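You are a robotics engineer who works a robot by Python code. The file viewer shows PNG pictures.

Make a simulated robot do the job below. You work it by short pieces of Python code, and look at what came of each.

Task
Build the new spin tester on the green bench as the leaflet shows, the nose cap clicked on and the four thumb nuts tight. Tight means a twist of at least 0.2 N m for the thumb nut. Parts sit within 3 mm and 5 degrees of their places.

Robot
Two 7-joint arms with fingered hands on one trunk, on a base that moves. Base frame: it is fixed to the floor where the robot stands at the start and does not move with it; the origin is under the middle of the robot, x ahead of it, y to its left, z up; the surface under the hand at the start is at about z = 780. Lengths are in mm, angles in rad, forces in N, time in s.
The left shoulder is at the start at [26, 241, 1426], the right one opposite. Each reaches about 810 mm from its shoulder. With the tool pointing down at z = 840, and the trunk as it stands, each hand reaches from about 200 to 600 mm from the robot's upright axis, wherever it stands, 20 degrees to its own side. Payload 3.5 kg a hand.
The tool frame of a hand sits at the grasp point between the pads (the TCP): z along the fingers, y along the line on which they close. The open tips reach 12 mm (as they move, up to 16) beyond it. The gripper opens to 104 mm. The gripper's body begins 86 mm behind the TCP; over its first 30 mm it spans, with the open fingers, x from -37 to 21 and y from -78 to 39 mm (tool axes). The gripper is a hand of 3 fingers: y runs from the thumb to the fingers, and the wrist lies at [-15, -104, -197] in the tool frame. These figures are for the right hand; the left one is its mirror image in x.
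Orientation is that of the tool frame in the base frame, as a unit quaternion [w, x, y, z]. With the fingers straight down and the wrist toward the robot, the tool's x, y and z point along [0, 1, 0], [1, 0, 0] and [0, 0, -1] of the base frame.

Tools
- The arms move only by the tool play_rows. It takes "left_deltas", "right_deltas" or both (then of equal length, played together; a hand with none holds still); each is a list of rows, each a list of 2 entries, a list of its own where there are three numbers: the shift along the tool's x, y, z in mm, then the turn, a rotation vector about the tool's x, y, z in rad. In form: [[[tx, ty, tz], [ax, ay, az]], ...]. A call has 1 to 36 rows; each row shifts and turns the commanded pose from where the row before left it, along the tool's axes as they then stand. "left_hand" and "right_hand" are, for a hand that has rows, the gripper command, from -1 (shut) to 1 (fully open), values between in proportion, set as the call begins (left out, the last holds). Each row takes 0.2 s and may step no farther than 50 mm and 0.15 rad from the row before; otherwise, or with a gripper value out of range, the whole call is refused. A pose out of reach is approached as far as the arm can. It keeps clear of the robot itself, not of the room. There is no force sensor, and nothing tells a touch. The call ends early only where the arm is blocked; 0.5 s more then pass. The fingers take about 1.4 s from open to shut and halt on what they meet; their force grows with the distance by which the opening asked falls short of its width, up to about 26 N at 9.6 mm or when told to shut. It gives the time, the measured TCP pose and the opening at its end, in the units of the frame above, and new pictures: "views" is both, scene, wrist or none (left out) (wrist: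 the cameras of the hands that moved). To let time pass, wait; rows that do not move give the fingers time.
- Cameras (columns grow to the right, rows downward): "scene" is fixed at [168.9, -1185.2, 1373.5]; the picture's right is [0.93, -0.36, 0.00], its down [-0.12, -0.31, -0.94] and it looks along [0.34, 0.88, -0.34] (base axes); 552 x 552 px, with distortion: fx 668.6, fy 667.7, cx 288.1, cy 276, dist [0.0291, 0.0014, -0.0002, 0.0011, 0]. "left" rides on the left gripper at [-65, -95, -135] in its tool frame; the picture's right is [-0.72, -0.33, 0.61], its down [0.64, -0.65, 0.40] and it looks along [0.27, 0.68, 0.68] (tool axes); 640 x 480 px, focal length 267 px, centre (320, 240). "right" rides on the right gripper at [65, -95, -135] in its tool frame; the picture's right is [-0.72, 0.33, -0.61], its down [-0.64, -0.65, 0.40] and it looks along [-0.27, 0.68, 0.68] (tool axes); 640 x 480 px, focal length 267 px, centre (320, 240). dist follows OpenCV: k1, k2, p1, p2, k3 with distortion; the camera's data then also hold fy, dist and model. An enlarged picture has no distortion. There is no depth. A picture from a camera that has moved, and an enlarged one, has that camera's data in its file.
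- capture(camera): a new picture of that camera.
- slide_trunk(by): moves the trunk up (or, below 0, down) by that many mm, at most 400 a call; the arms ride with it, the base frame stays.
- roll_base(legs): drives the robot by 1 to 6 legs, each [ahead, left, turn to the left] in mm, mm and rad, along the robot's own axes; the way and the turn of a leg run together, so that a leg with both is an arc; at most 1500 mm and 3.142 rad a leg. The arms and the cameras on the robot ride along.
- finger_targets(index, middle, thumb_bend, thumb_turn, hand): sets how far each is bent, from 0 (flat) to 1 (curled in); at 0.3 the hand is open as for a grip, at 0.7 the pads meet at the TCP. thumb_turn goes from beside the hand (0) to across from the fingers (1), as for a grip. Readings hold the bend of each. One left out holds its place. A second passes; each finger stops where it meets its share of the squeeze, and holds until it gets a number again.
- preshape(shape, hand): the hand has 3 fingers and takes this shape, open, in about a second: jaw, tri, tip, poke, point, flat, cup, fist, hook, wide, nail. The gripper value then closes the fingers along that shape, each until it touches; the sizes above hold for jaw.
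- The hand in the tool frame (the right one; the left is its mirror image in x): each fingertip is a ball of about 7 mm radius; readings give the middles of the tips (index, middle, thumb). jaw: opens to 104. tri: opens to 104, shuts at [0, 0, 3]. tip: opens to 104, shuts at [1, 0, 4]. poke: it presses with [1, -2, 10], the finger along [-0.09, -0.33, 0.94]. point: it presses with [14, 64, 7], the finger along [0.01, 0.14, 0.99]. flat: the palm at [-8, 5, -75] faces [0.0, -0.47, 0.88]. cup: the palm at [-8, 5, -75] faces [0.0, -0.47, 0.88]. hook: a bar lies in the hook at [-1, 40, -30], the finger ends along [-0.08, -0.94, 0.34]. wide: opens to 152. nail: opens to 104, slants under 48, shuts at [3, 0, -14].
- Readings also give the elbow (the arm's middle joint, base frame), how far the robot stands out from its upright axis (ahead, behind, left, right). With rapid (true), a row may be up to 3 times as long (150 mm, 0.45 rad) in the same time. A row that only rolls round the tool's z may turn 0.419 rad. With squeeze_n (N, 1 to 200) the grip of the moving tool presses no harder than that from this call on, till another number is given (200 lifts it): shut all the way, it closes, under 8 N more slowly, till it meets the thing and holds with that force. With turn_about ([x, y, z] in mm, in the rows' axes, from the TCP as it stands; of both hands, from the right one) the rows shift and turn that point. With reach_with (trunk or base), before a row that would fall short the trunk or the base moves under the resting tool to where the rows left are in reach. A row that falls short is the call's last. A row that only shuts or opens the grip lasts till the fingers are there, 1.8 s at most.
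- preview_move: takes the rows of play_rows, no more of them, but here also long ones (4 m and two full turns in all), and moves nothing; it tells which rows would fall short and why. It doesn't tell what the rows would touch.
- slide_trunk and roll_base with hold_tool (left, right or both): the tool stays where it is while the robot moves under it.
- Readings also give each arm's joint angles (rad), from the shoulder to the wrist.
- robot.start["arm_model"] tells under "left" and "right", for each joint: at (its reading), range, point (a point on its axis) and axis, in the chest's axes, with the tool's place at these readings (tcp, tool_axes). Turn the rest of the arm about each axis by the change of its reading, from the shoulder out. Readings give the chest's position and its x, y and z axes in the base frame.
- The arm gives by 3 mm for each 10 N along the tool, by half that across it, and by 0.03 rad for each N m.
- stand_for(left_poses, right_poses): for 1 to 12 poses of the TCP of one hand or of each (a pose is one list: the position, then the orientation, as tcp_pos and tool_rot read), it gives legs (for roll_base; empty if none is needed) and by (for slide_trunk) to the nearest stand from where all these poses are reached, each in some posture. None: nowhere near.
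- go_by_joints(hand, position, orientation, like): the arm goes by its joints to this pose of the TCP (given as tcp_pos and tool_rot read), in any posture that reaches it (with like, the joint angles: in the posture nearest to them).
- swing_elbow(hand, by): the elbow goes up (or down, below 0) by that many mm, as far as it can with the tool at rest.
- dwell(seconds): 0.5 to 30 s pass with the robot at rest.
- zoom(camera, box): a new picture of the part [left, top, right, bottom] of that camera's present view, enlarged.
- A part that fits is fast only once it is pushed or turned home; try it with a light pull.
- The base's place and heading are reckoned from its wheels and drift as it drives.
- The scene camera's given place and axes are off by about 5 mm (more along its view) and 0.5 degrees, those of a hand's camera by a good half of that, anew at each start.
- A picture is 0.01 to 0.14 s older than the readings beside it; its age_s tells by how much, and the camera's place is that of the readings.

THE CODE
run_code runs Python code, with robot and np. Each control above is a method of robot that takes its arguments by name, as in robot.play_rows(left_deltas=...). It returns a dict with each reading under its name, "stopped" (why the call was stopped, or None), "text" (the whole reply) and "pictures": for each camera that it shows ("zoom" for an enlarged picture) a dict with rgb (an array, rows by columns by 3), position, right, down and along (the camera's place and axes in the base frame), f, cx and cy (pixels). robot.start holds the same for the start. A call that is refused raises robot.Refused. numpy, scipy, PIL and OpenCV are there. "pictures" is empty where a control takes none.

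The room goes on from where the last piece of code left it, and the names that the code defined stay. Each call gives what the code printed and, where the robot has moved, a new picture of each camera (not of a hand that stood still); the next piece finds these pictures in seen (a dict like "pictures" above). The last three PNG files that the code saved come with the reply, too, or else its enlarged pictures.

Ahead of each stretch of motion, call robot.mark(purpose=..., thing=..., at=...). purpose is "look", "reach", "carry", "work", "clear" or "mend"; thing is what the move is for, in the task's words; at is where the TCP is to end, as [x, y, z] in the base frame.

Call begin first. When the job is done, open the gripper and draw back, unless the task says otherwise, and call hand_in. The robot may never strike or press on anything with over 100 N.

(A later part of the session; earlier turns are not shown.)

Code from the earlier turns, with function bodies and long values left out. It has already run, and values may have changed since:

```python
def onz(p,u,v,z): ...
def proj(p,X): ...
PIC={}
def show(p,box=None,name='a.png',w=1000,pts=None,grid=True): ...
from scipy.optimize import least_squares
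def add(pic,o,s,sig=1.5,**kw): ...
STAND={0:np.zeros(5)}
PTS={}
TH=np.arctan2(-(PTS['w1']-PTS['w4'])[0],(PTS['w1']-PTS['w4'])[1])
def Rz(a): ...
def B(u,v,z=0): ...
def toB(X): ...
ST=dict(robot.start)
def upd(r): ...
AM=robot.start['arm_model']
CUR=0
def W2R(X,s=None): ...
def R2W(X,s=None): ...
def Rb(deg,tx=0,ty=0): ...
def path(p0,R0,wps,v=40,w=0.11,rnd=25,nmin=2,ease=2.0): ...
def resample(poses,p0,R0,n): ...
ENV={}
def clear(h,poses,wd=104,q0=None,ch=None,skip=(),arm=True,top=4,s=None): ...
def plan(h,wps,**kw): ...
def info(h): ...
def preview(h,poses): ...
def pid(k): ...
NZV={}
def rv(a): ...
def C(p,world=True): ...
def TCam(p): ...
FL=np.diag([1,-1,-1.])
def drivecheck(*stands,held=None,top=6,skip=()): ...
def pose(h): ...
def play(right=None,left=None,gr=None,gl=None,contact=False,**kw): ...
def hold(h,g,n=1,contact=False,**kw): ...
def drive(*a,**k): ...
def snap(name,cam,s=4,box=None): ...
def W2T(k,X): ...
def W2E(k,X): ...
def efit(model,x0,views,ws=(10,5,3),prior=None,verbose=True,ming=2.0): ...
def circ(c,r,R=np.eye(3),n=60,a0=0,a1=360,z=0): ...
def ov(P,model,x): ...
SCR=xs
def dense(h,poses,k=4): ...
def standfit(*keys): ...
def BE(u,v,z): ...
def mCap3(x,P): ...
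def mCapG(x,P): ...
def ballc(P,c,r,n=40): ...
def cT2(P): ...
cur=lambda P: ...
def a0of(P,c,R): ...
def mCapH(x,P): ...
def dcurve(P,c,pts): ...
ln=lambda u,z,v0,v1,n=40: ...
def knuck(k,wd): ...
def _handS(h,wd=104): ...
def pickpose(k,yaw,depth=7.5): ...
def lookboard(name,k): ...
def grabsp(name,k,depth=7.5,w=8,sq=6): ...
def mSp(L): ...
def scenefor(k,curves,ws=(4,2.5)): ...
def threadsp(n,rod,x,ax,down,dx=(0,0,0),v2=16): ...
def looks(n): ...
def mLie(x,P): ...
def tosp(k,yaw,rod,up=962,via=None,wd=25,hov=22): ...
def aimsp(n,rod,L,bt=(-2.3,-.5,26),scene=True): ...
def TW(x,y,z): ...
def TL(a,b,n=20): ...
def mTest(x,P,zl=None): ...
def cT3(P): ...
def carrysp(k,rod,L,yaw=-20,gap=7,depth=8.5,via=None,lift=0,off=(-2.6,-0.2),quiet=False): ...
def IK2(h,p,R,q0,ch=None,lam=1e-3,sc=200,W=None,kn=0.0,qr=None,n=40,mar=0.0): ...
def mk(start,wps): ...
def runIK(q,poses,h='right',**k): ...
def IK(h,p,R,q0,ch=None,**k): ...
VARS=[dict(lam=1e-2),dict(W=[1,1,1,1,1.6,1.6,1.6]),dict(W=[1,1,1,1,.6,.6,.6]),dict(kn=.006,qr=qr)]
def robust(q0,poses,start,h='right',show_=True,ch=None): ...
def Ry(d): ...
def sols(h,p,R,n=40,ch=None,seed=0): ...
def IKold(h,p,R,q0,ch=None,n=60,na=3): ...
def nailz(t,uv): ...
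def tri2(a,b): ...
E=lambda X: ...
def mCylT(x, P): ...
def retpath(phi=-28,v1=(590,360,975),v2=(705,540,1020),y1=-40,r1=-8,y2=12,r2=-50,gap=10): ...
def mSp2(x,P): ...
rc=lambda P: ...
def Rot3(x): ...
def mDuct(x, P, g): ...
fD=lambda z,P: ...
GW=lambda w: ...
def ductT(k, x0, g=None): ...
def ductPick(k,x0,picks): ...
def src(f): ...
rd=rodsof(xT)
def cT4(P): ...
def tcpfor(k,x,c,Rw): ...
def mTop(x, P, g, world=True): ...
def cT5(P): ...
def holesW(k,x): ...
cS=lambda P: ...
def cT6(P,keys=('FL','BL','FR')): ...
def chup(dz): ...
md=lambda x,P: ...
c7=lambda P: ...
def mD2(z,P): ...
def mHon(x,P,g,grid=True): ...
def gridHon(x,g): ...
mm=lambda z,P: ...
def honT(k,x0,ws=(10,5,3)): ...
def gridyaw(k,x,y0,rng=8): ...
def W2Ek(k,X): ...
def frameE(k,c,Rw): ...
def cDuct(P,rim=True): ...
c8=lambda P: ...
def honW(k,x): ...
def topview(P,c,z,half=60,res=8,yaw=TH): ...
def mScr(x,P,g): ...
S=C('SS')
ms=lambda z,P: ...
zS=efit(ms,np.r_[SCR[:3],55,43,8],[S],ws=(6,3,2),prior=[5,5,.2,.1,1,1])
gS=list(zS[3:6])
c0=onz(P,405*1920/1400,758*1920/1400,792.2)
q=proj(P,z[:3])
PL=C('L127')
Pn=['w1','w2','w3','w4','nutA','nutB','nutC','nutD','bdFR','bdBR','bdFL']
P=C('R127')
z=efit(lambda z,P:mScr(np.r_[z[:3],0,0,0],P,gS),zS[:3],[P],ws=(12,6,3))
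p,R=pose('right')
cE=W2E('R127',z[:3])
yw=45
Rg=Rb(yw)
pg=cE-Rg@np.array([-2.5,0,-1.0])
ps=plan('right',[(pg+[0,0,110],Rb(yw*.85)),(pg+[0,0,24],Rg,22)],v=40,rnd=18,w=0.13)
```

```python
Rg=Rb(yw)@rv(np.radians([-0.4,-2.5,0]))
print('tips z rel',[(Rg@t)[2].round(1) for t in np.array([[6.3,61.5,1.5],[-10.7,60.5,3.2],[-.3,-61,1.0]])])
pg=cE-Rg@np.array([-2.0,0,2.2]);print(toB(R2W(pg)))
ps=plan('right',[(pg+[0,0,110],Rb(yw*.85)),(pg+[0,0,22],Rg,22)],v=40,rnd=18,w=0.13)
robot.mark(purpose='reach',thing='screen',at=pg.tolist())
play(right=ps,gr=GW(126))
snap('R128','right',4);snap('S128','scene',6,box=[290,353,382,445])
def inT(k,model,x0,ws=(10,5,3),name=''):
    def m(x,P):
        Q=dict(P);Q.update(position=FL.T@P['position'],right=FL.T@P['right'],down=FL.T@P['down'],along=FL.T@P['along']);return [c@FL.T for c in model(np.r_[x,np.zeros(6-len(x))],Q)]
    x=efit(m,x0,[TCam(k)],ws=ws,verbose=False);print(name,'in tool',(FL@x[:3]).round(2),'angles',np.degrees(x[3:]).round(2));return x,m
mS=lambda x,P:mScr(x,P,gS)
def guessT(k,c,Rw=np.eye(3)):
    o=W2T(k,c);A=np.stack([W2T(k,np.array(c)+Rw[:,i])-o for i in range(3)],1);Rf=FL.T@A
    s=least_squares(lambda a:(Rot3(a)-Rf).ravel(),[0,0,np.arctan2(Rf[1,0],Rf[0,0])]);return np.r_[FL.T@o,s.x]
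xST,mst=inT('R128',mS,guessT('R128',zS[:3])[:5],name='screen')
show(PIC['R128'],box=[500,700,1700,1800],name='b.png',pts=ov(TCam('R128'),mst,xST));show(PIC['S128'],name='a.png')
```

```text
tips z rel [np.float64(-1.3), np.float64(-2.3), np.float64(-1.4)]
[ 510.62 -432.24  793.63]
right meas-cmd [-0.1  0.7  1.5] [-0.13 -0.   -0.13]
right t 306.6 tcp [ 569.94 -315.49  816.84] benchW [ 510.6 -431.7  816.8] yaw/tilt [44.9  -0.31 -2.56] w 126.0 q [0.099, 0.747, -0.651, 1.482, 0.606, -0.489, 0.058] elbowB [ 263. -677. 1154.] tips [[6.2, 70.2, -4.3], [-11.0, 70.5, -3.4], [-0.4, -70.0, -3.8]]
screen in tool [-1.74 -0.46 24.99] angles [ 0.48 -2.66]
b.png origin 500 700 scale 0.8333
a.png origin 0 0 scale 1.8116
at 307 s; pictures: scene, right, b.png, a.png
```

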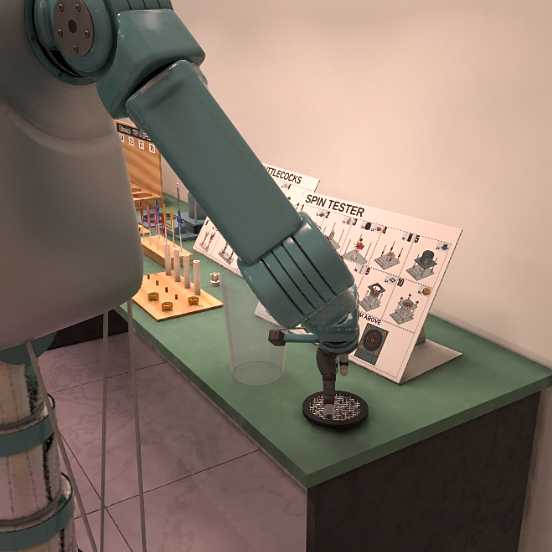

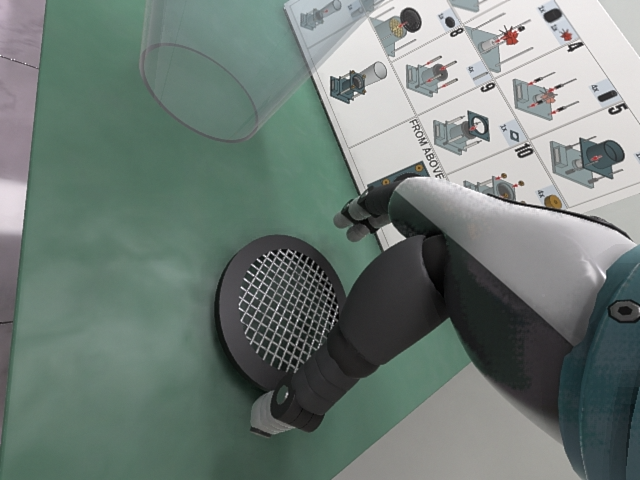

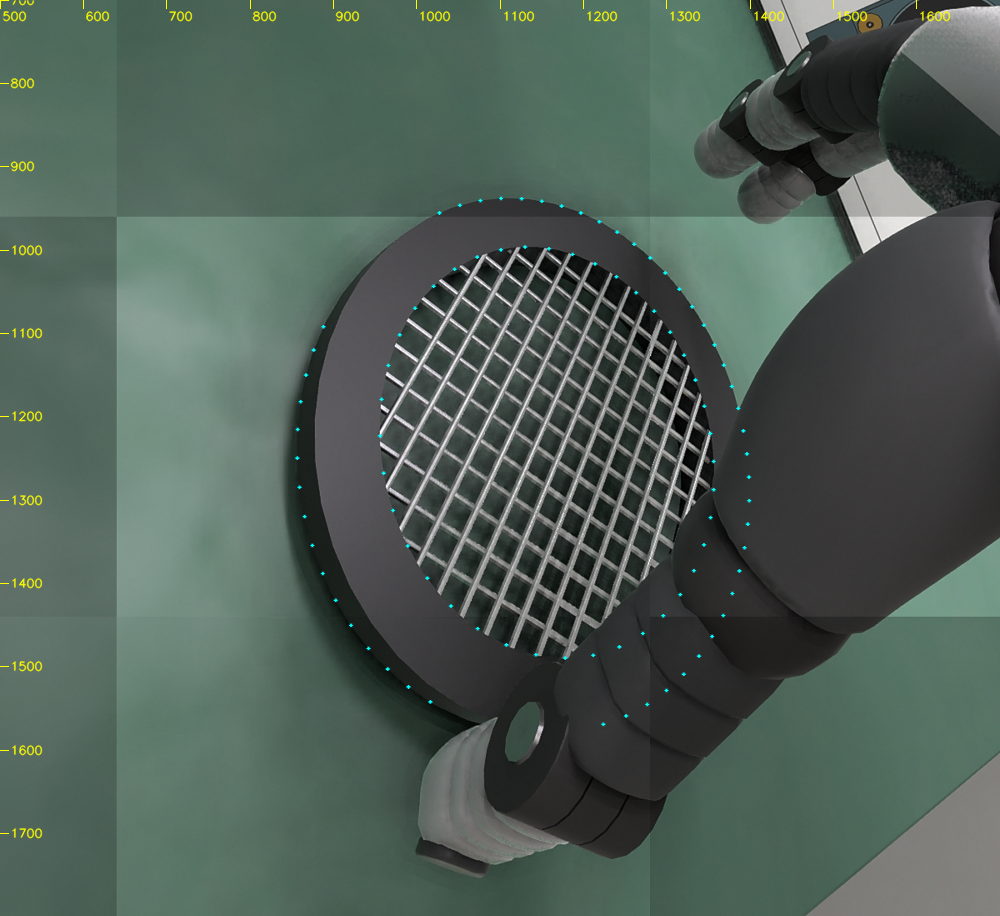

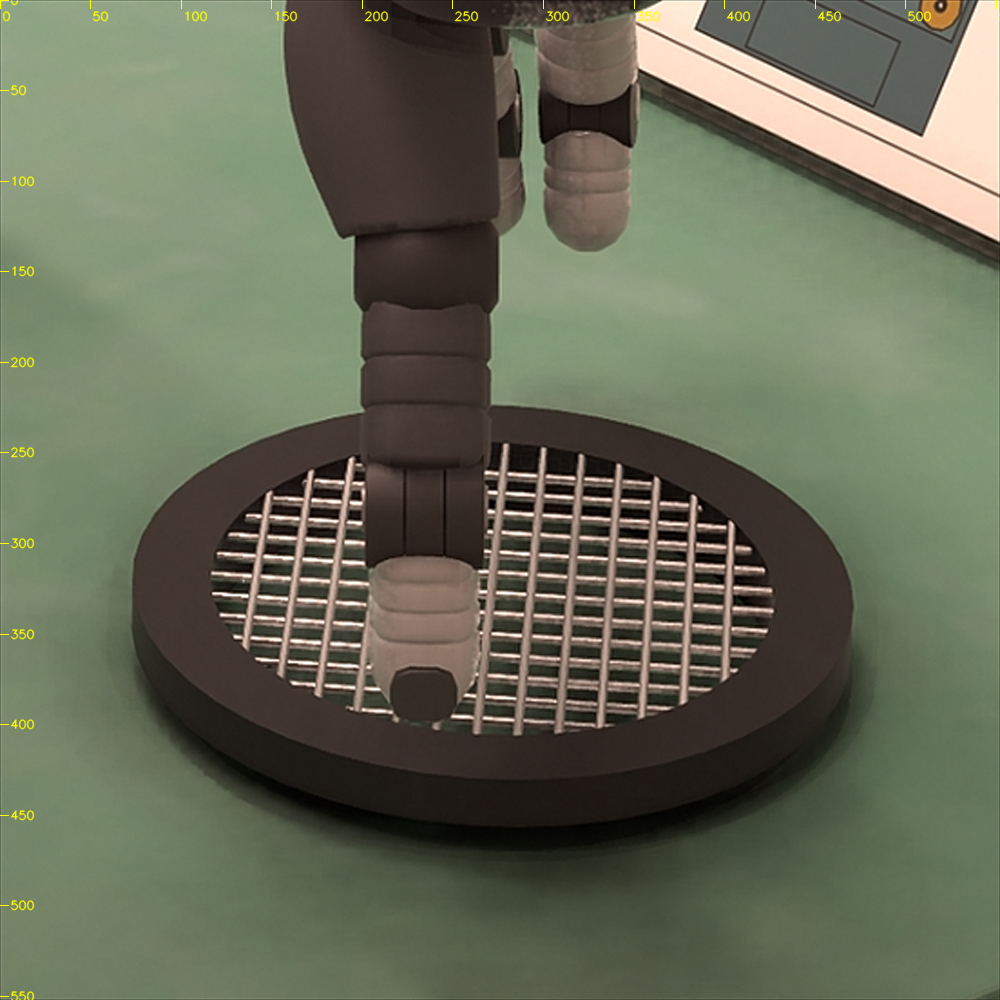

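```python
p,R=pose('right');t=FL@xST[:3]
pg=p+R@t-R@np.array([-2.0,0,-2.0]);print(pg-p,toB(R2W(pg)))
play(right=plan('right',[(pg+[0,0,12],R,9),(pg,R,7)],rnd=4,ease=1.5))
hold('right',GW(97),1,contact=True,squeeze_n=9)
snap('R129','right',4);snap('S129','scene',6,box=[290,353,382,445])
xST,mst=inT('R129',mS,np.r_[FL.T@[-2,0,-2],xST[3:5]],name='screen');print(ST['right_bend'])
show(PIC['R129'],box=[700,700,1700,1800],name='b.png',pts=ov(TCam('R129'),mst,xST));show(PIC['S129'],name='a.png')
```

```text
[  0.63  -0.77 -26.98] [ 511.11 -432.55  789.86]
right meas-cmd [0.2 0.6 1. ] [-0.04  0.05 -0.01]
right t 308.0 tcp [ 570.68 -315.97  790.36] benchW [ 511.3 -432.3  790.4] yaw/tilt [44.9  -0.28 -2.55] w 126.0 q [0.136, 0.703, -0.702, 1.351, 0.644, -0.407, 0.002] elbowB [ 266. -666. 1141.] tips [[6.2, 70.2, -4.3], [-11.0, 70.5, -3.4], [-0.4, -70.0, -3.8]]
right meas-cmd [0.5 0.6 1. ] [ 0.22 -0.12 -0.06]
right t 309.0 tcp [ 570.68 -315.97  790.36] benchW [ 511.3 -432.3  790.4] yaw/tilt [44.9  -0.28 -2.55] w 106.3 q [0.134, 0.705, -0.7, 1.354, 0.644, -0.403, 0.002] elbowB [ 266. -666. 1141.] tips [[6.0, 59.1, 2.3], [-11.4, 58.5, 3.0], [0.1, -60.6, 1.1]]
screen in tool [-1.77 -0.11 -0.5 ] angles [ 0.63 -2.61]
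[0.29, 0.3, 0.34, 0.97]
b.png origin 700 700 scale 0.9091
a.png origin 0 0 scale 1.8116
at 309 s; pictures: scene, right, b.png, a.png
```

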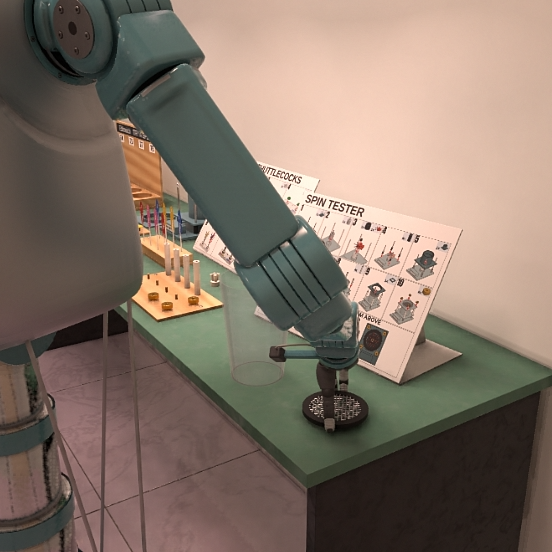

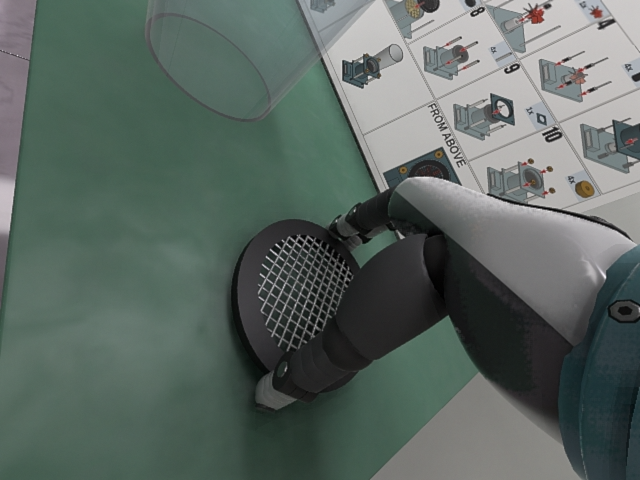

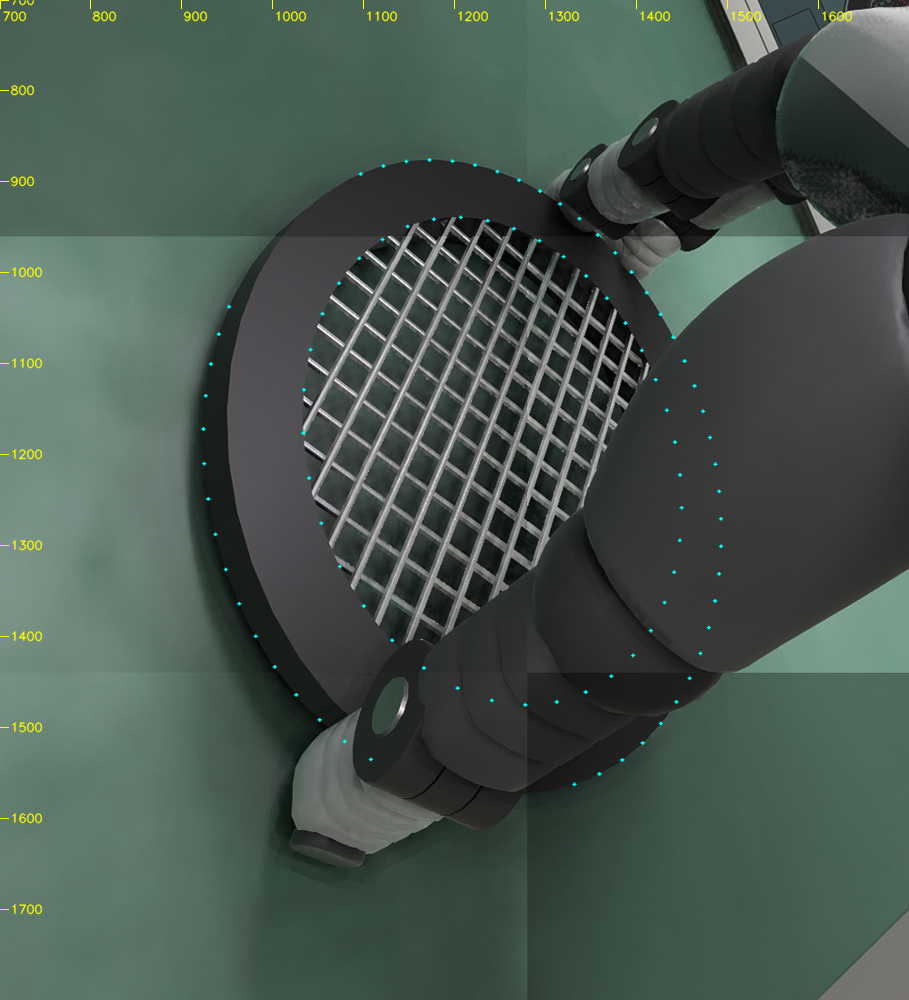

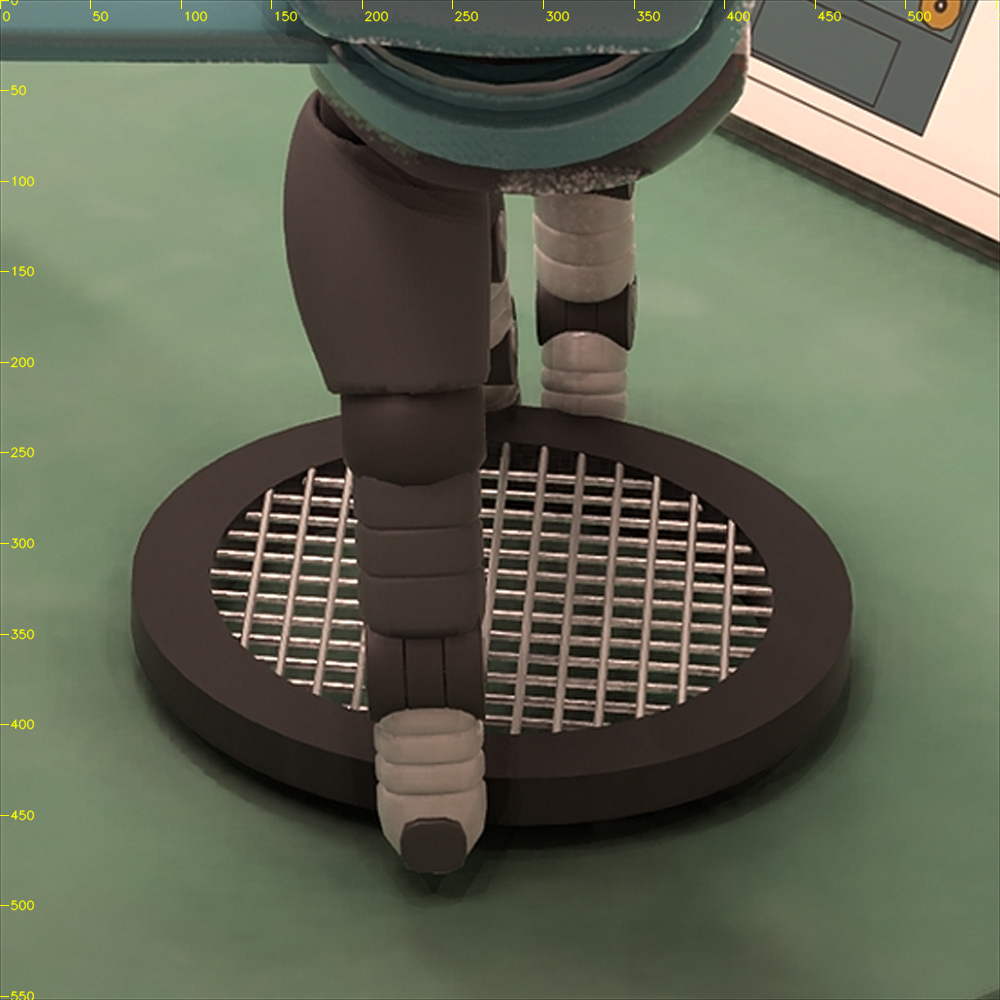

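```python
p,R=pose('right')
play(right=[(p-[0,0,1.5],R),(p-[0,0,3],R),(p-[0,0,3],R),(p-[0,0,3],R)],contact=True)
snap('R130','right',4);snap('S130','scene',6,box=[290,353,382,445])
xST,mst=inT('R130',mS,xST,name='screen');print(ST['right_bend'])
show(PIC['S130'],name='a.png')
```

```text
right meas-cmd [0.  1.2 3.4] [ 0.03 -0.19 -0.02]
right t 310.3 tcp [ 570.68 -315.97  787.36] benchW [ 511.3 -432.3  787.4] yaw/tilt [44.9  -0.28 -2.55] w 101.9 q [0.14, 0.702, -0.702, 1.347, 0.646, -0.405, 0.0] elbowB [ 267. -662. 1141.] tips [[5.8, 58.7, 2.4], [-11.1, 59.8, 3.6], [-1.0, -61.1, 1.0]]
screen in tool [-2.27  0.05 -1.24] angles [ 0.59 -2.68]
[0.29, 0.3, 0.1, 0.96]
a.png origin 0 0 scale 1.8116
at 310 s; pictures: scene, right, a.png
```

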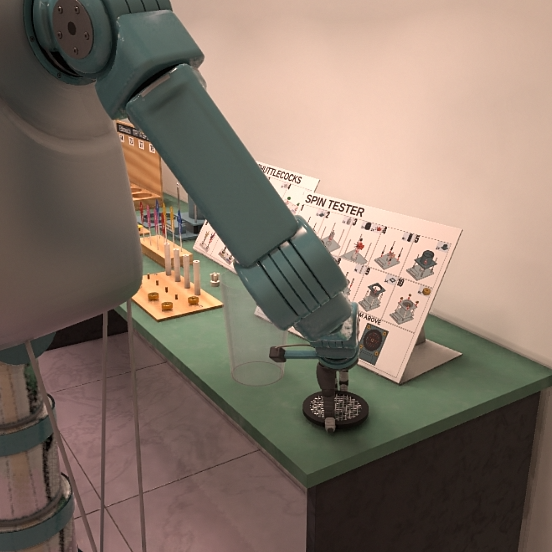

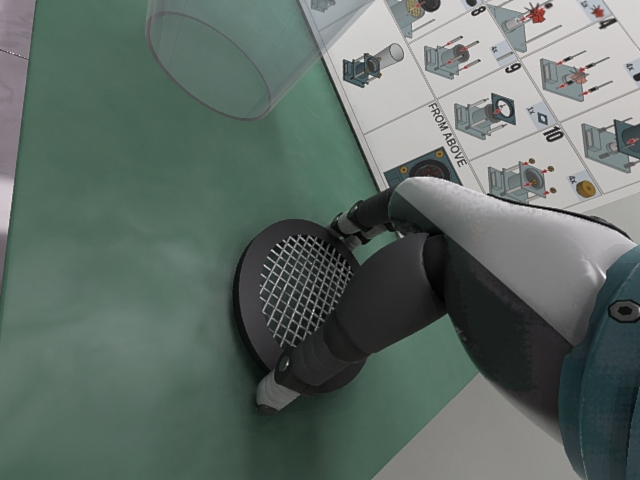

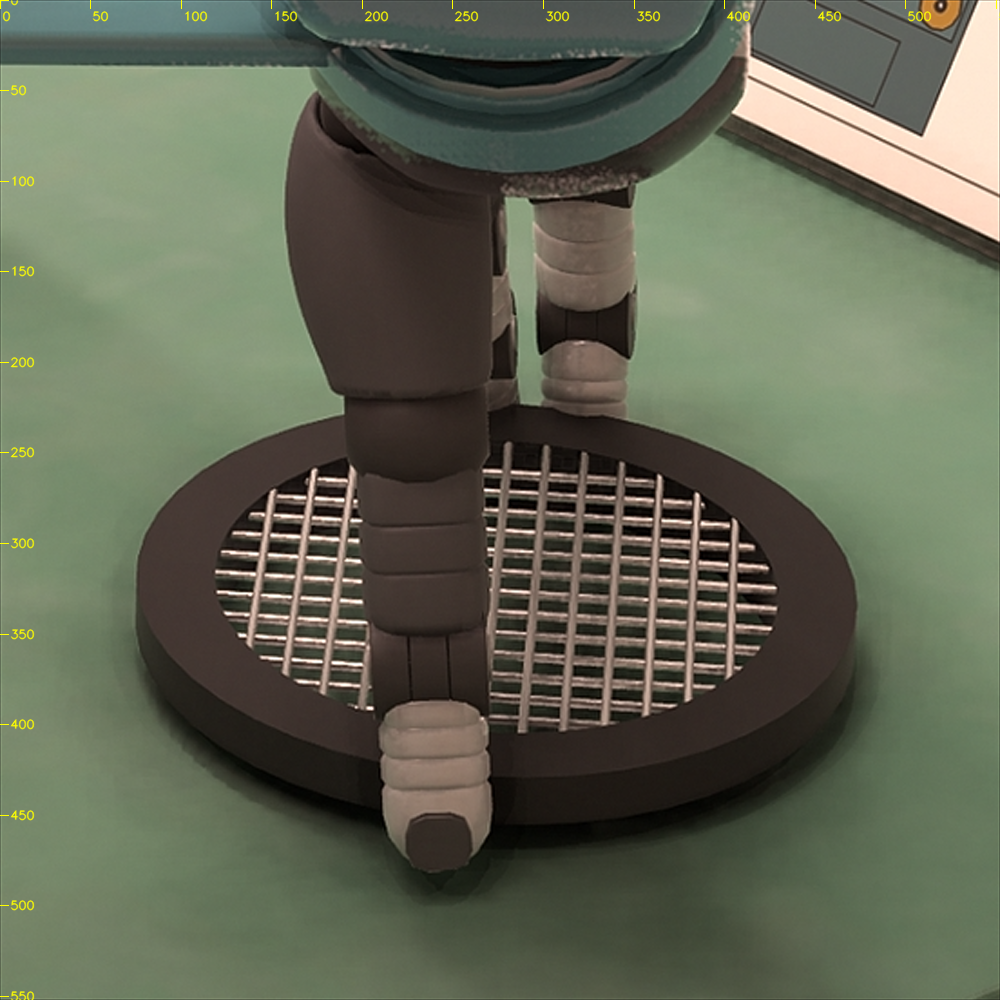

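```python
p,R=pose('right')
robot.mark(purpose='carry',thing='screen',at=BE(839.8,678.6,912).tolist())
play(right=plan('right',[(p+[0,0,15],R)],v=4,ease=2))
snap('R131','right',4);snap('S131','scene',6,box=[290,353,382,445])
xST,mst=inT('R131',mS,xST,name='screen');print(ST['right_bend'])
show(PIC['R131'],box=[700,700,1700,1800],name='b.png',pts=ov(TCam('R131'),mst,xST));show(PIC['S131'],name='a.png')
```

```text
right meas-cmd [ 0.5  0.4 -0.8] [ 0.04 -0.01  0.07]
right t 311.8 tcp [ 570.87 -315.84  802.09] benchW [ 511.5 -432.2  802.1] yaw/tilt [44.92 -0.3  -2.54] w 102.9 q [0.12, 0.723, -0.679, 1.407, 0.627, -0.443, 0.024] elbowB [ 268. -667. 1147.] tips [[7.5, 58.7, 1.9], [-11.1, 59.8, 3.6], [0.5, -60.1, 1.0]]
screen in tool [-2.2   0.04  0.05] angles [ 0.3  -0.93]
[0.29, 0.3, 0.27, 0.97]
b.png origin 700 700 scale 0.9091
a.png origin 0 0 scale 1.8116
at 312 s; pictures: scene, right, b.png, a.png
```

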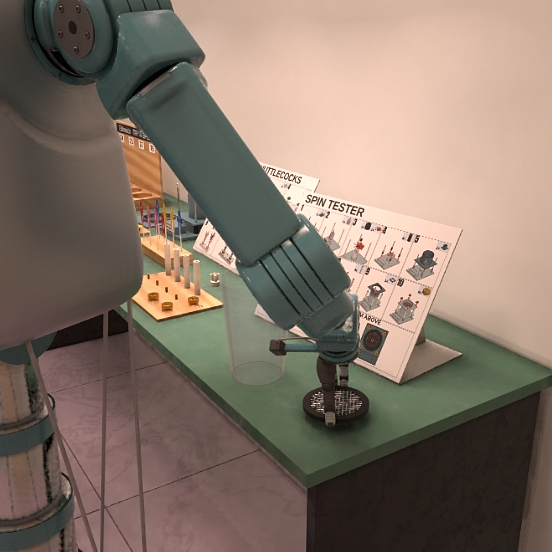

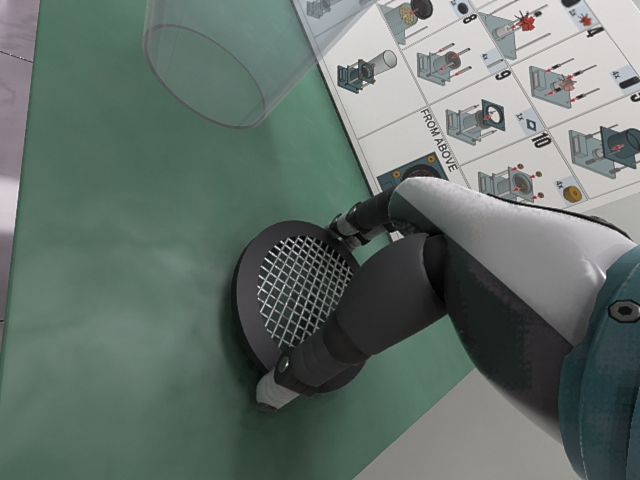

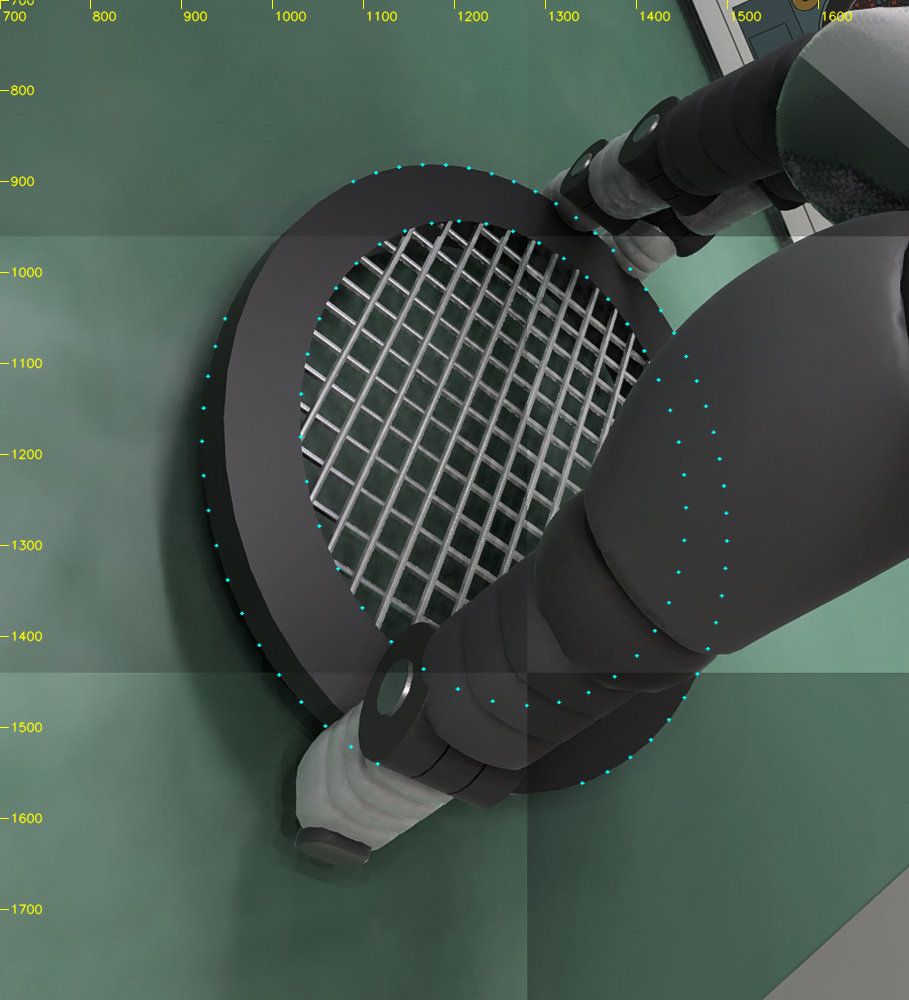

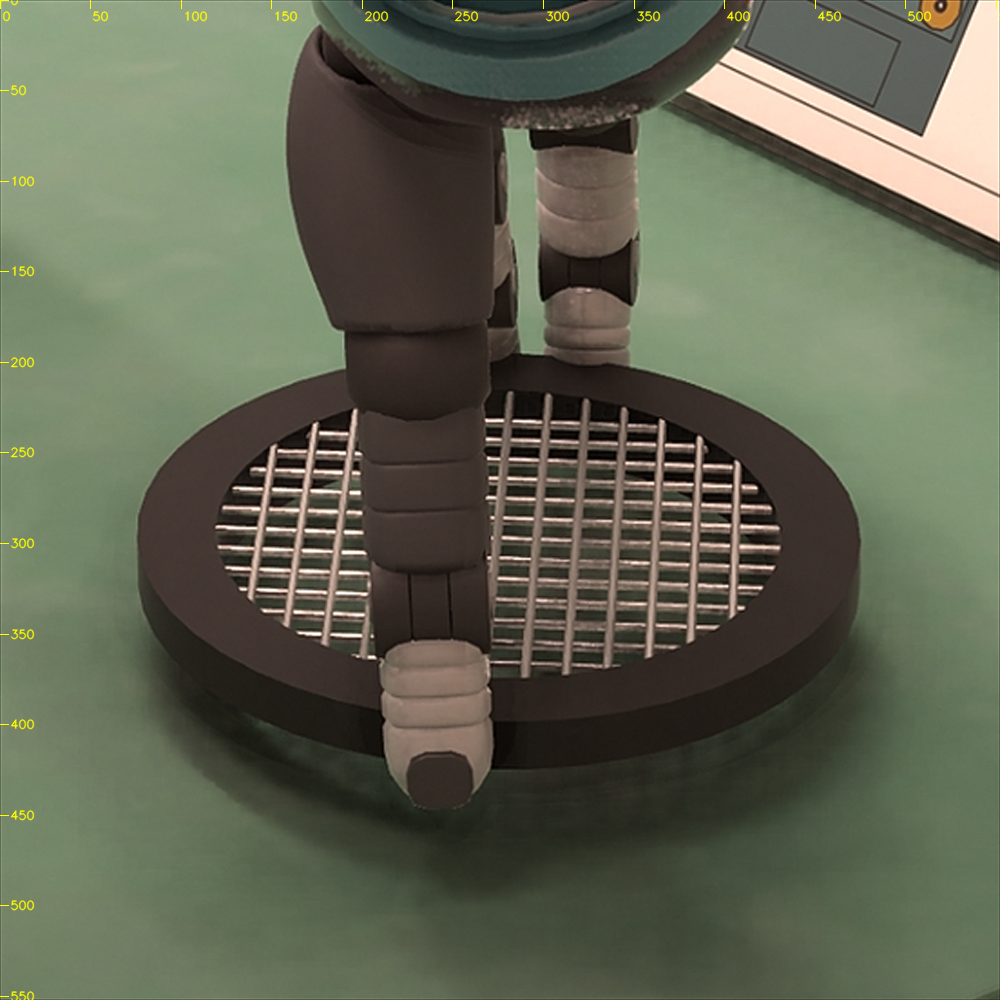

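```python
upd(robot.dwell(seconds=2))
snap('R132','right',4);snap('S132','scene',6,box=[290,353,382,445])
xST,mst=inT('R132',mS,xST,name='screen');print(ST['right_bend'],ST['right_fingertips'],ST['right_width'])
show(PIC['R132'],box=[700,700,1700,1800],name='b.png',pts=ov(TCam('R132'),mst,xST));show(PIC['S132'],name='a.png')
```

```text
screen in tool [-2.66  0.21  0.24] angles [ 0.36 -1.43]
[0.29, 0.3, 0.27, 0.98] [[6.3, 59.8, 2.1], [-11.1, 59.8, 3.6], [-0.5, -59.8, 0.9]] 103.0
b.png origin 700 700 scale 0.9091
a.png origin 0 0 scale 1.8116
at 314 s; pictures: scene, b.png, a.png
```

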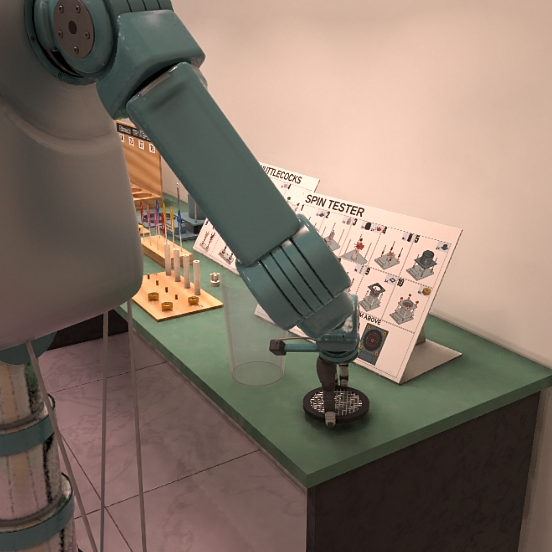

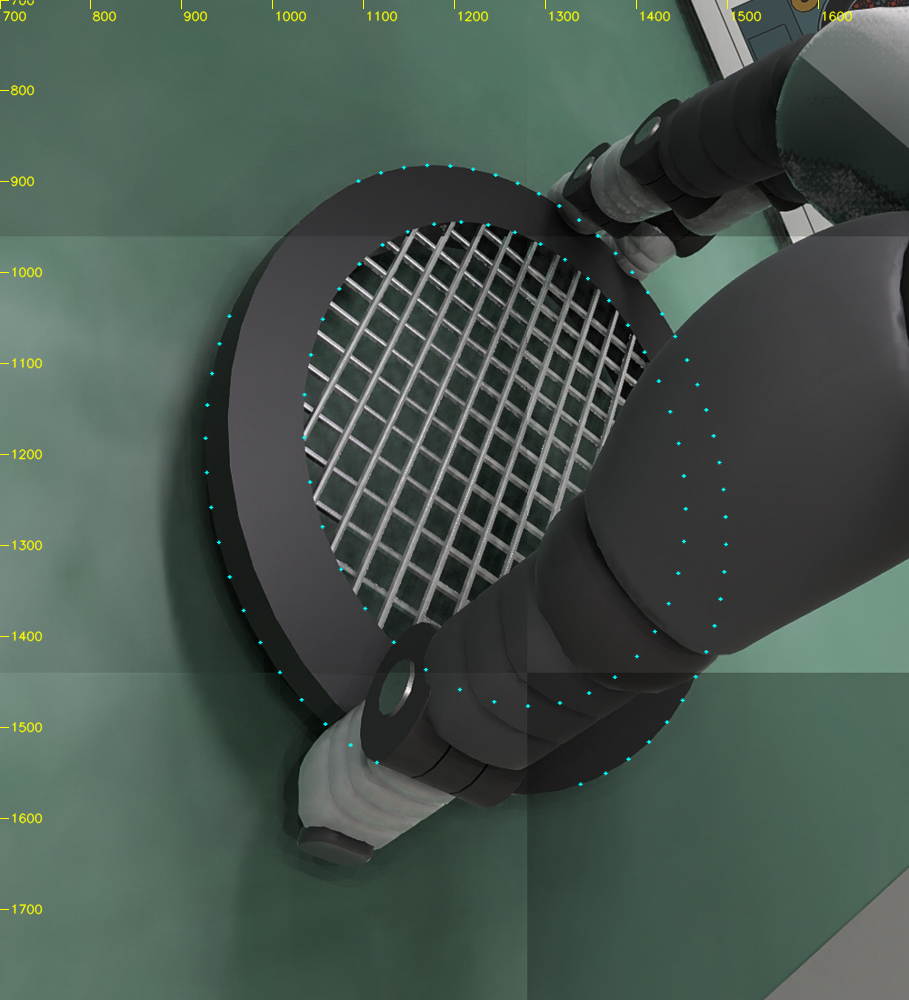

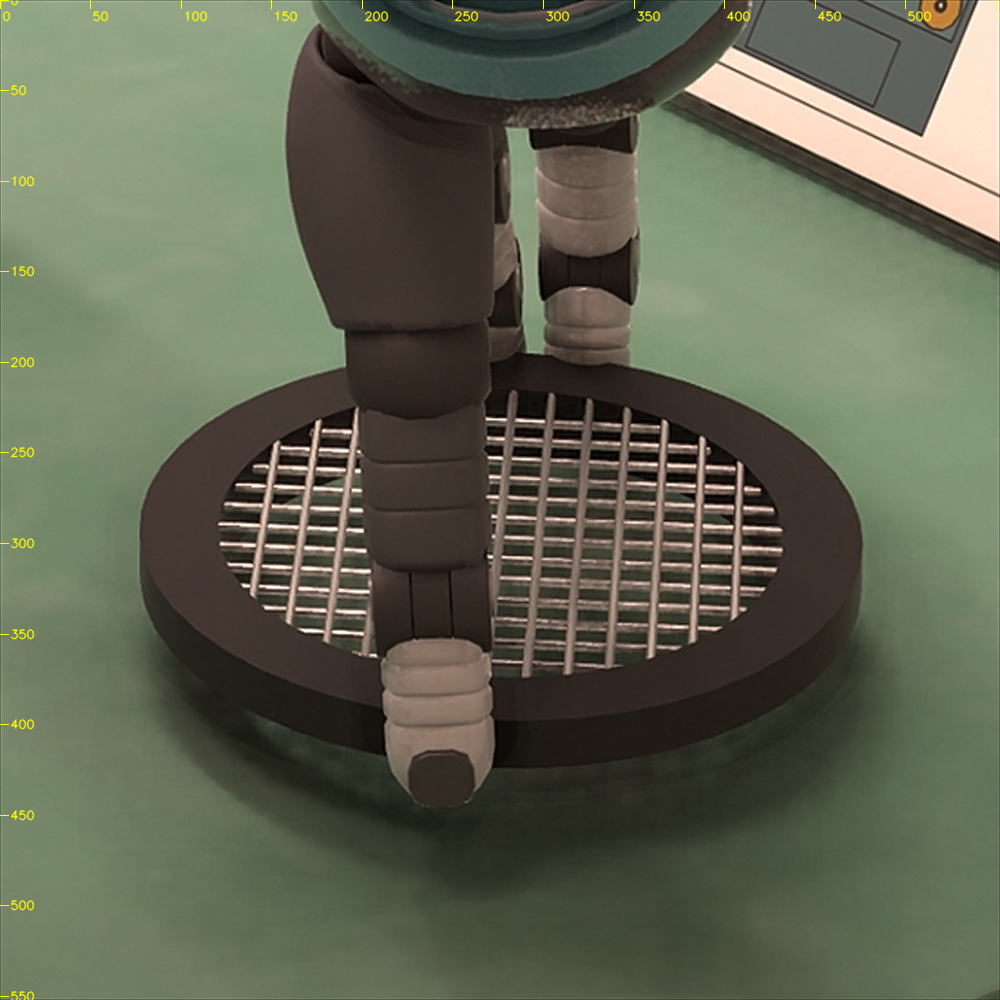

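```python
def chest_at(u,v,deg,z):
    X=W2R(B(u,v));hd=TH+np.radians(deg)-STAND[CUR][2]
    a=np.interp(z,[1257,1382,1427],[0.0897,0.030,0.0176]);off=np.interp(z,[1257,1382,1427],[30.8,8.3,5.1])
    return np.r_[X[:2]+Rz(hd)[:2,:2]@[off,0.5],z],Rz(hd)@Ry(np.degrees(a))
RB={k:toB(v)[:2] for k,v in rd.items()}
def simseq(ch,q,seq,start,verbose=False,var=(0,)):
    out=[]
    for name,wp in seq:
        ps_=path(*start,wp,v=45);Q,e=runIK(q,resample(ps_,*start,len(ps_)*2),ch=ch,**VARS[var[0]]);q=Q[-1];start=ps_[-1]
        m=np.minimum(Q-AM['right']['lo'],AM['right']['hi']-Q).min(0);out.append((name,round(e),round(float(m.min()),2),int(m.argmin())+1,q.round(1).tolist() if verbose else round(float(q[0]),1)))
    return out,q
def seqSp(order,ypick=-55):
    seq=[]
    for w,r_ in order:
        u,v,_=toB(PTS[w]);ru,rv_=RB[r_]
        seq.append((w,[(BE(760,640,985),Rb(-20)),(BE(600,420,975),Rb(-40)),(BE(u,v,930),Rb(ypick)),(BE(u,v,866),Rb(ypick))]))
        seq.append((r_,[(BE(u,v,930),Rb(ypick)),(BE(560,400,1020),Rb(-45)),(BE(720,620,1035),Rb(-25)),(BE(ru,rv_,1030),Rb(-20)),(BE(ru,rv_,906),Rb(-20))]))
        seq.append(('up',[(BE(ru,rv_,965),Rb(-20))]))
    return seq
for st in [(148,805,22,1381),(148,805,22,1310),(150,850,22,1310),(150,850,30,1310),(150,850,30,1340),(150,880,30,1320)]:
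    ch=chest_at(*st);p0=BE(840,679,965);R0=Rb(-5)
    q,e1,e2=IK2('right',p0,R0,[0.66,0.45,-0.4,1.2,0.15,-1.1,0.7],ch=ch)
    o,q=simseq(ch,q,seqSp([('w1','BL'),('w2','BR'),('w3','FL'),('w4','FR')]),(p0,R0))
    print(st,[x for x in o if x[0]!='up'])
```

```text
(148, 805, 22, 1381) [('w1', 0, 0.44, 4, -0.6), ('BL', 48, 0.16, 4, 1.0), ('w2', 254, -0.02, 4, 0.4), ('BR', 337, -0.02, 4, 1.1), ('w3', 0, 0.24, 7, 0.8), ('FL', 0, 0.24, 7, 1.0), ('w4', 0, 0.02, 7, 0.6), ('FR', 0, 0.02, 7, 0.9)]
(148, 805, 22, 1310) [('w1', 0, 0.25, 4, -0.6), ('BL', 0, 0.09, 4, 1.1), ('w2', 0, 0.25, 4, -0.8), ('BR', 0, 0.1, 4, 0.9), ('w3', 0, 0.25, 7, -0.0), ('FL', 105, 0.02, 2, -1.1), ('w4', 50, -0.02, 1, 0.1), ('FR', 27, -0.02, 1, -1.2)]
(150, 850, 22, 1310) [('w1', 0, 0.33, 4, -0.6), ('BL', 0, 0.17, 4, 1.0), ('w2', 0, 0.25, 1, -0.8), ('BR', 85, -0.02, 1, -1.2), ('w3', 33, -0.02, 1, 0.0), ('FL', 59, -0.01, 1, -1.2), ('w4', 0, -0.02, 1, 0.5), ('FR', 11, -0.01, 1, -1.2)]
(150, 850, 30, 1310) [('w1', 0, 0.28, 4, -0.7), ('BL', 0, 0.13, 4, 0.8), ('w2', 0, 0.07, 1, -0.9), ('BR', 50, -0.02, 1, -1.2), ('w3', 0, -0.01, 1, 1.0), ('FL', 28, 0.0, 7, -1.1), ('w4', 24, 0.0, 7, 1.1), ('FR', 20, 0.0, 7, -1.1)]
(150, 850, 30, 1340) [('w1', 0, 0.3, 1, -0.7), ('BL', 0, 0.19, 4, 0.8), ('w2', 0, 0.04, 1, -0.9), ('BR', 83, -0.02, 1, -1.2), ('w3', 29, -0.01, 1, 1.1), ('FL', 9, -0.02, 3, 0.7), ('w4', 42, -0.01, 3, 1.0), ('FR', 39, -0.01, 3, 0.3)]
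(150, 880, 30, 1320) [('w1', 0, 0.33, 1, -0.7), ('BL', 0, 0.21, 4, 0.8), ('w2', 0, 0.05, 1, -0.9), ('BR', 59, -0.02, 1, -1.2), ('w3', 13, -0.02, 1, 1.1), ('FL', 29, 0.0, 7, -1.1), ('w4', 50, 0.0, 7, 0.9), ('FR', 47, -0.01, 1, -1.2)]
at 314 s; pictures: none, as the robot has not moved
```

```python
def seqSp(order,ypick=-50,V=[(720,600,1032,-25),(570,410,1020,-42)]):
    seq=[];VV=[(BE(u,v,z),Rb(y)) for u,v,z,y in V]
    for w,r_ in order:
        u,v,z=toB(PTS[w]);ru,rv_=RB[r_]
        seq.append((w,VV+[(BE(u,v,z+70),Rb(ypick)),(BE(u,v,z-6),Rb(ypick))]))
        seq.append((r_,[(BE(u,v,z+70),Rb(ypick))]+VV[::-1]+[(BE(ru,rv_,1030),Rb(-20)),(BE(ru,rv_,906),Rb(-20))]))
        seq.append(('up',[(BE(ru,rv_,975),Rb(-20))]))
    return seq
for st in [(148,805,22,1320),(150,830,22,1310),(150,830,26,1320),(150,800,26,1320)]:
    ch=chest_at(*st);p0=BE(840,679,965);R0=Rb(-5)
    for q00 in ([0.66,0.45,-0.4,1.2,0.15,-1.1,0.7],[0.5,0.3,-0.1,1.3,0.0,-1.1,0.6]):
        q,e1,e2=IK2('right',p0,R0,q00,ch=ch)
        o,q1=simseq(ch,q,seqSp([('w1','BL'),('w2','BR'),('w3','FL'),('w4','FR')]),(p0,R0))
        print(st,q.round(2),[x for x in o if x[0]!='up'],q1.round(2))
```

```text
(148, 805, 22, 1320) [ 0.69  0.51 -0.36  1.33  0.26 -1.28  0.64] [('w1', 0, 0.12, 4, -0.6), ('BL', 5, 0.12, 4, 1.2), ('w2', 309, -0.02, 4, 0.4), ('BR', 374, -0.02, 4, 1.2), ('w3', 310, -0.02, 4, 0.5), ('FL', 337, -0.02, 4, 1.2), ('w4', 311, -0.02, 4, 0.5), ('FR', 338, -0.02, 4, 1.2)] [ 1.37  0.25  0.05  0.02  2.83  1.17 -2.58]
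(148, 805, 22, 1320) [ 0.65  0.35 -0.12  1.33  0.09 -1.31  0.46] [('w1', 0, 0.12, 4, -0.4), ('BL', 5, 0.12, 4, 1.2), ('w2', 309, -0.01, 4, 0.4), ('BR', 358, -0.01, 4, 1.2), ('w3', 310, -0.01, 4, 0.3), ('FL', 313, -0.01, 4, 1.2), ('w4', 311, -0.01, 4, 0.2), ('FR', 366, -0.01, 4, 1.2)] [ 1.37  0.45 -1.57  0.02  1.71 -1.12  0.22]
(150, 830, 22, 1310) [ 0.66  0.58 -0.32  1.39  0.31 -1.3   0.62] [('w1', 0, 0.15, 4, -0.5), ('BL', 0, 0.15, 4, 1.0), ('w2', 0, 0.15, 4, -0.6), ('BR', 0, 0.15, 4, 0.9), ('w3', 0, 0.15, 4, -0.6), ('FL', 0, 0.15, 4, 0.6), ('w4', 0, 0.15, 4, -0.7), ('FR', 0, 0.15, 4, 0.5)] [ 0.52  0.89 -0.47  1.73  0.41 -1.45  1.11]
(150, 830, 22, 1310) [ 0.62  0.41 -0.08  1.39  0.14 -1.35  0.43] [('w1', 0, 0.13, 6, -0.3), ('BL', 0, 0.13, 6, 1.0), ('w2', 0, 0.14, 6, -0.4), ('BR', 0, 0.14, 6, 0.8), ('w3', 0, 0.14, 6, -0.4), ('FL', 0, 0.15, 6, 0.5), ('w4', 0, 0.15, 4, -0.4), ('FR', 0, 0.15, 4, 0.3)] [ 0.41  0.59 -0.09  1.73  0.16 -1.55  0.79]
(150, 830, 26, 1320) [ 0.56  0.65 -0.26  1.45  0.33 -1.29  0.66] [('w1', 0, 0.14, 4, -0.6), ('BL', 0, 0.14, 4, 0.9), ('w2', 0, 0.14, 4, -0.7), ('BR', 0, 0.14, 4, 0.8), ('w3', 0, 0.14, 4, -0.7), ('FL', 0, 0.14, 4, 0.6), ('w4', 0, 0.14, 4, -0.7), ('FR', 0, 0.14, 4, 0.3)] [ 0.39  1.   -0.42  1.77  0.44 -1.4   1.2 ]
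(150, 830, 26, 1320) [ 0.53  0.47 -0.01  1.45  0.17 -1.34  0.45] [('w1', 0, 0.14, 4, -0.4), ('BL', 0, 0.14, 4, 0.9), ('w2', 0, 0.14, 4, -0.4), ('BR', 0, 0.14, 4, 0.7), ('w3', 0, 0.14, 4, -0.5), ('FL', 0, 0.14, 4, 0.4), ('w4', 0, 0.14, 4, -0.5), ('FR', 0, 0.14, 4, 0.2)] [ 0.28  0.65 -0.01  1.77  0.19 -1.52  0.83]
(150, 800, 26, 1320) [ 0.6   0.59 -0.3   1.43  0.28 -1.31  0.68] [('w1', 0, 0.08, 4, -0.6), ('BL', 0, 0.08, 4, 1.0), ('w2', 0, 0.08, 4, -0.7), ('BR', 0, 0.08, 4, 0.8), ('w3', 0, 0.08, 4, -0.7), ('FL', 0, 0.08, 4, 0.6), ('w4', 0, 0.08, 4, -0.8), ('FR', 0, 0.09, 4, 0.4)] [ 0.45  0.9  -0.43  1.76  0.37 -1.48  1.18]
(150, 800, 26, 1320) [ 0.56  0.41 -0.05  1.43  0.11 -1.35  0.48] [('w1', 0, 0.08, 4, -0.4), ('BL', 0, 0.08, 4, 1.0), ('w2', 0, 0.08, 4, -0.4), ('BR', 0, 0.08, 4, 0.8), ('w3', 0, 0.08, 4, -0.5), ('FL', 0, 0.08, 4, 0.5), ('w4', 0, 0.08, 4, -0.5), ('FR', 0, 0.09, 4, 0.3)] [ 0.34  0.57 -0.06  1.76  0.12 -1.56  0.83]
at 314 s; pictures: none, as the robot has not moved
```

```python
p,R=pose('right');R2=Rz(np.radians(-20))@R
ps=plan('right',[(p+[0,0,70],R),(p+[0,0,208],R2)],v=28,ease=3)
HS=[[55*np.cos(a)-2,55*np.sin(a),z,1] for a in np.linspace(0,6.28,16,endpoint=False) for z in (0,12)]
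clear('right',dense('right',ps),110,skip=('screen','table'));robust(ST['right_joint angles'],ps,(p,R))
play(right=ps)
snap('R133','right',4,box=[160,180,400,420])
xST,mst=inT('R133',mS,xST,name='screen');print(ST['right_bend'],ST['right_fingertips'],ST['right_width'])
show(PIC['R133'],name='b.png',pts=ov(TCam('R133'),mst,xST))
ENV.pop('screen',None)
drivecheck((146,830,25),held={'right':HS})
snap('S133','scene',6,box=[300,250,392,342]);show(PIC['S133'],name='a.png')
```

```text
right clear: [('tube', 80, 'finger', 0), ('leafS', 92, 'finger', 0), ('wall', 377, 'finger', 43), ('nutD', 474, 'finger', 0)] ('ikerr 0.1', 'q', [0.02, 0.88, -0.32, 2.18, 0.43, -1.21, 0.62], 'elbow', [263.0, -716.0, 1183.0])
end [ 0.02  0.88 -0.32  2.18  0.43 -1.21  0.62] err 0.2 margin [1.14 1.12 1.89 0.33 2.23 0.8  2.39] | j1 of variants [0.02, 0.04, -0.01, 0.03] errs [0, 0, 0, 0] max j2 0.88
right meas-cmd [-0.7  0.4 -1.3] [ 0.05 -0.1   0.12]
right t 316.9 tcp [ 570.36 -315.52 1009.07] benchW [ 511.  -431.8 1009.1] yaw/tilt [25.02 -0.39 -2.56] w 102.9 q [0.014, 0.878, -0.318, 2.18, 0.426, -1.204, 0.609] elbowB [ 261. -715. 1184.] tips [[6.3, 59.8, 2.1], [-11.1, 59.8, 3.6], [-0.5, -59.8, 0.9]]
screen in tool [-2.7   0.34  0.47] angles [ 0.41 -1.  ]
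[0.29, 0.3, 0.28, 0.98] [[6.3, 59.8, 2.1], [-11.1, 59.8, 3.6], [-0.5, -59.8, 0.9]] 102.9
b.png origin 0 0 scale 0.7812
[('tube', (24, 'rheld', [60.0, -115.0])), ('feathers', (61, 'rheld', [132.0, 641.0])), ('table', (64, 'torso', [146.0, 830.0])), ('leafS', (89, 'rfinger', [85.0, 121.0])), ('rodFL', (113, 'rfinger', [146.0, 830.0])), ('rodFR', (121, 'rfinger', [139.0, 735.0]))]
a.png origin 0 0 scale 1.8116
at 317 s; pictures: scene, right, b.png, a.png
```

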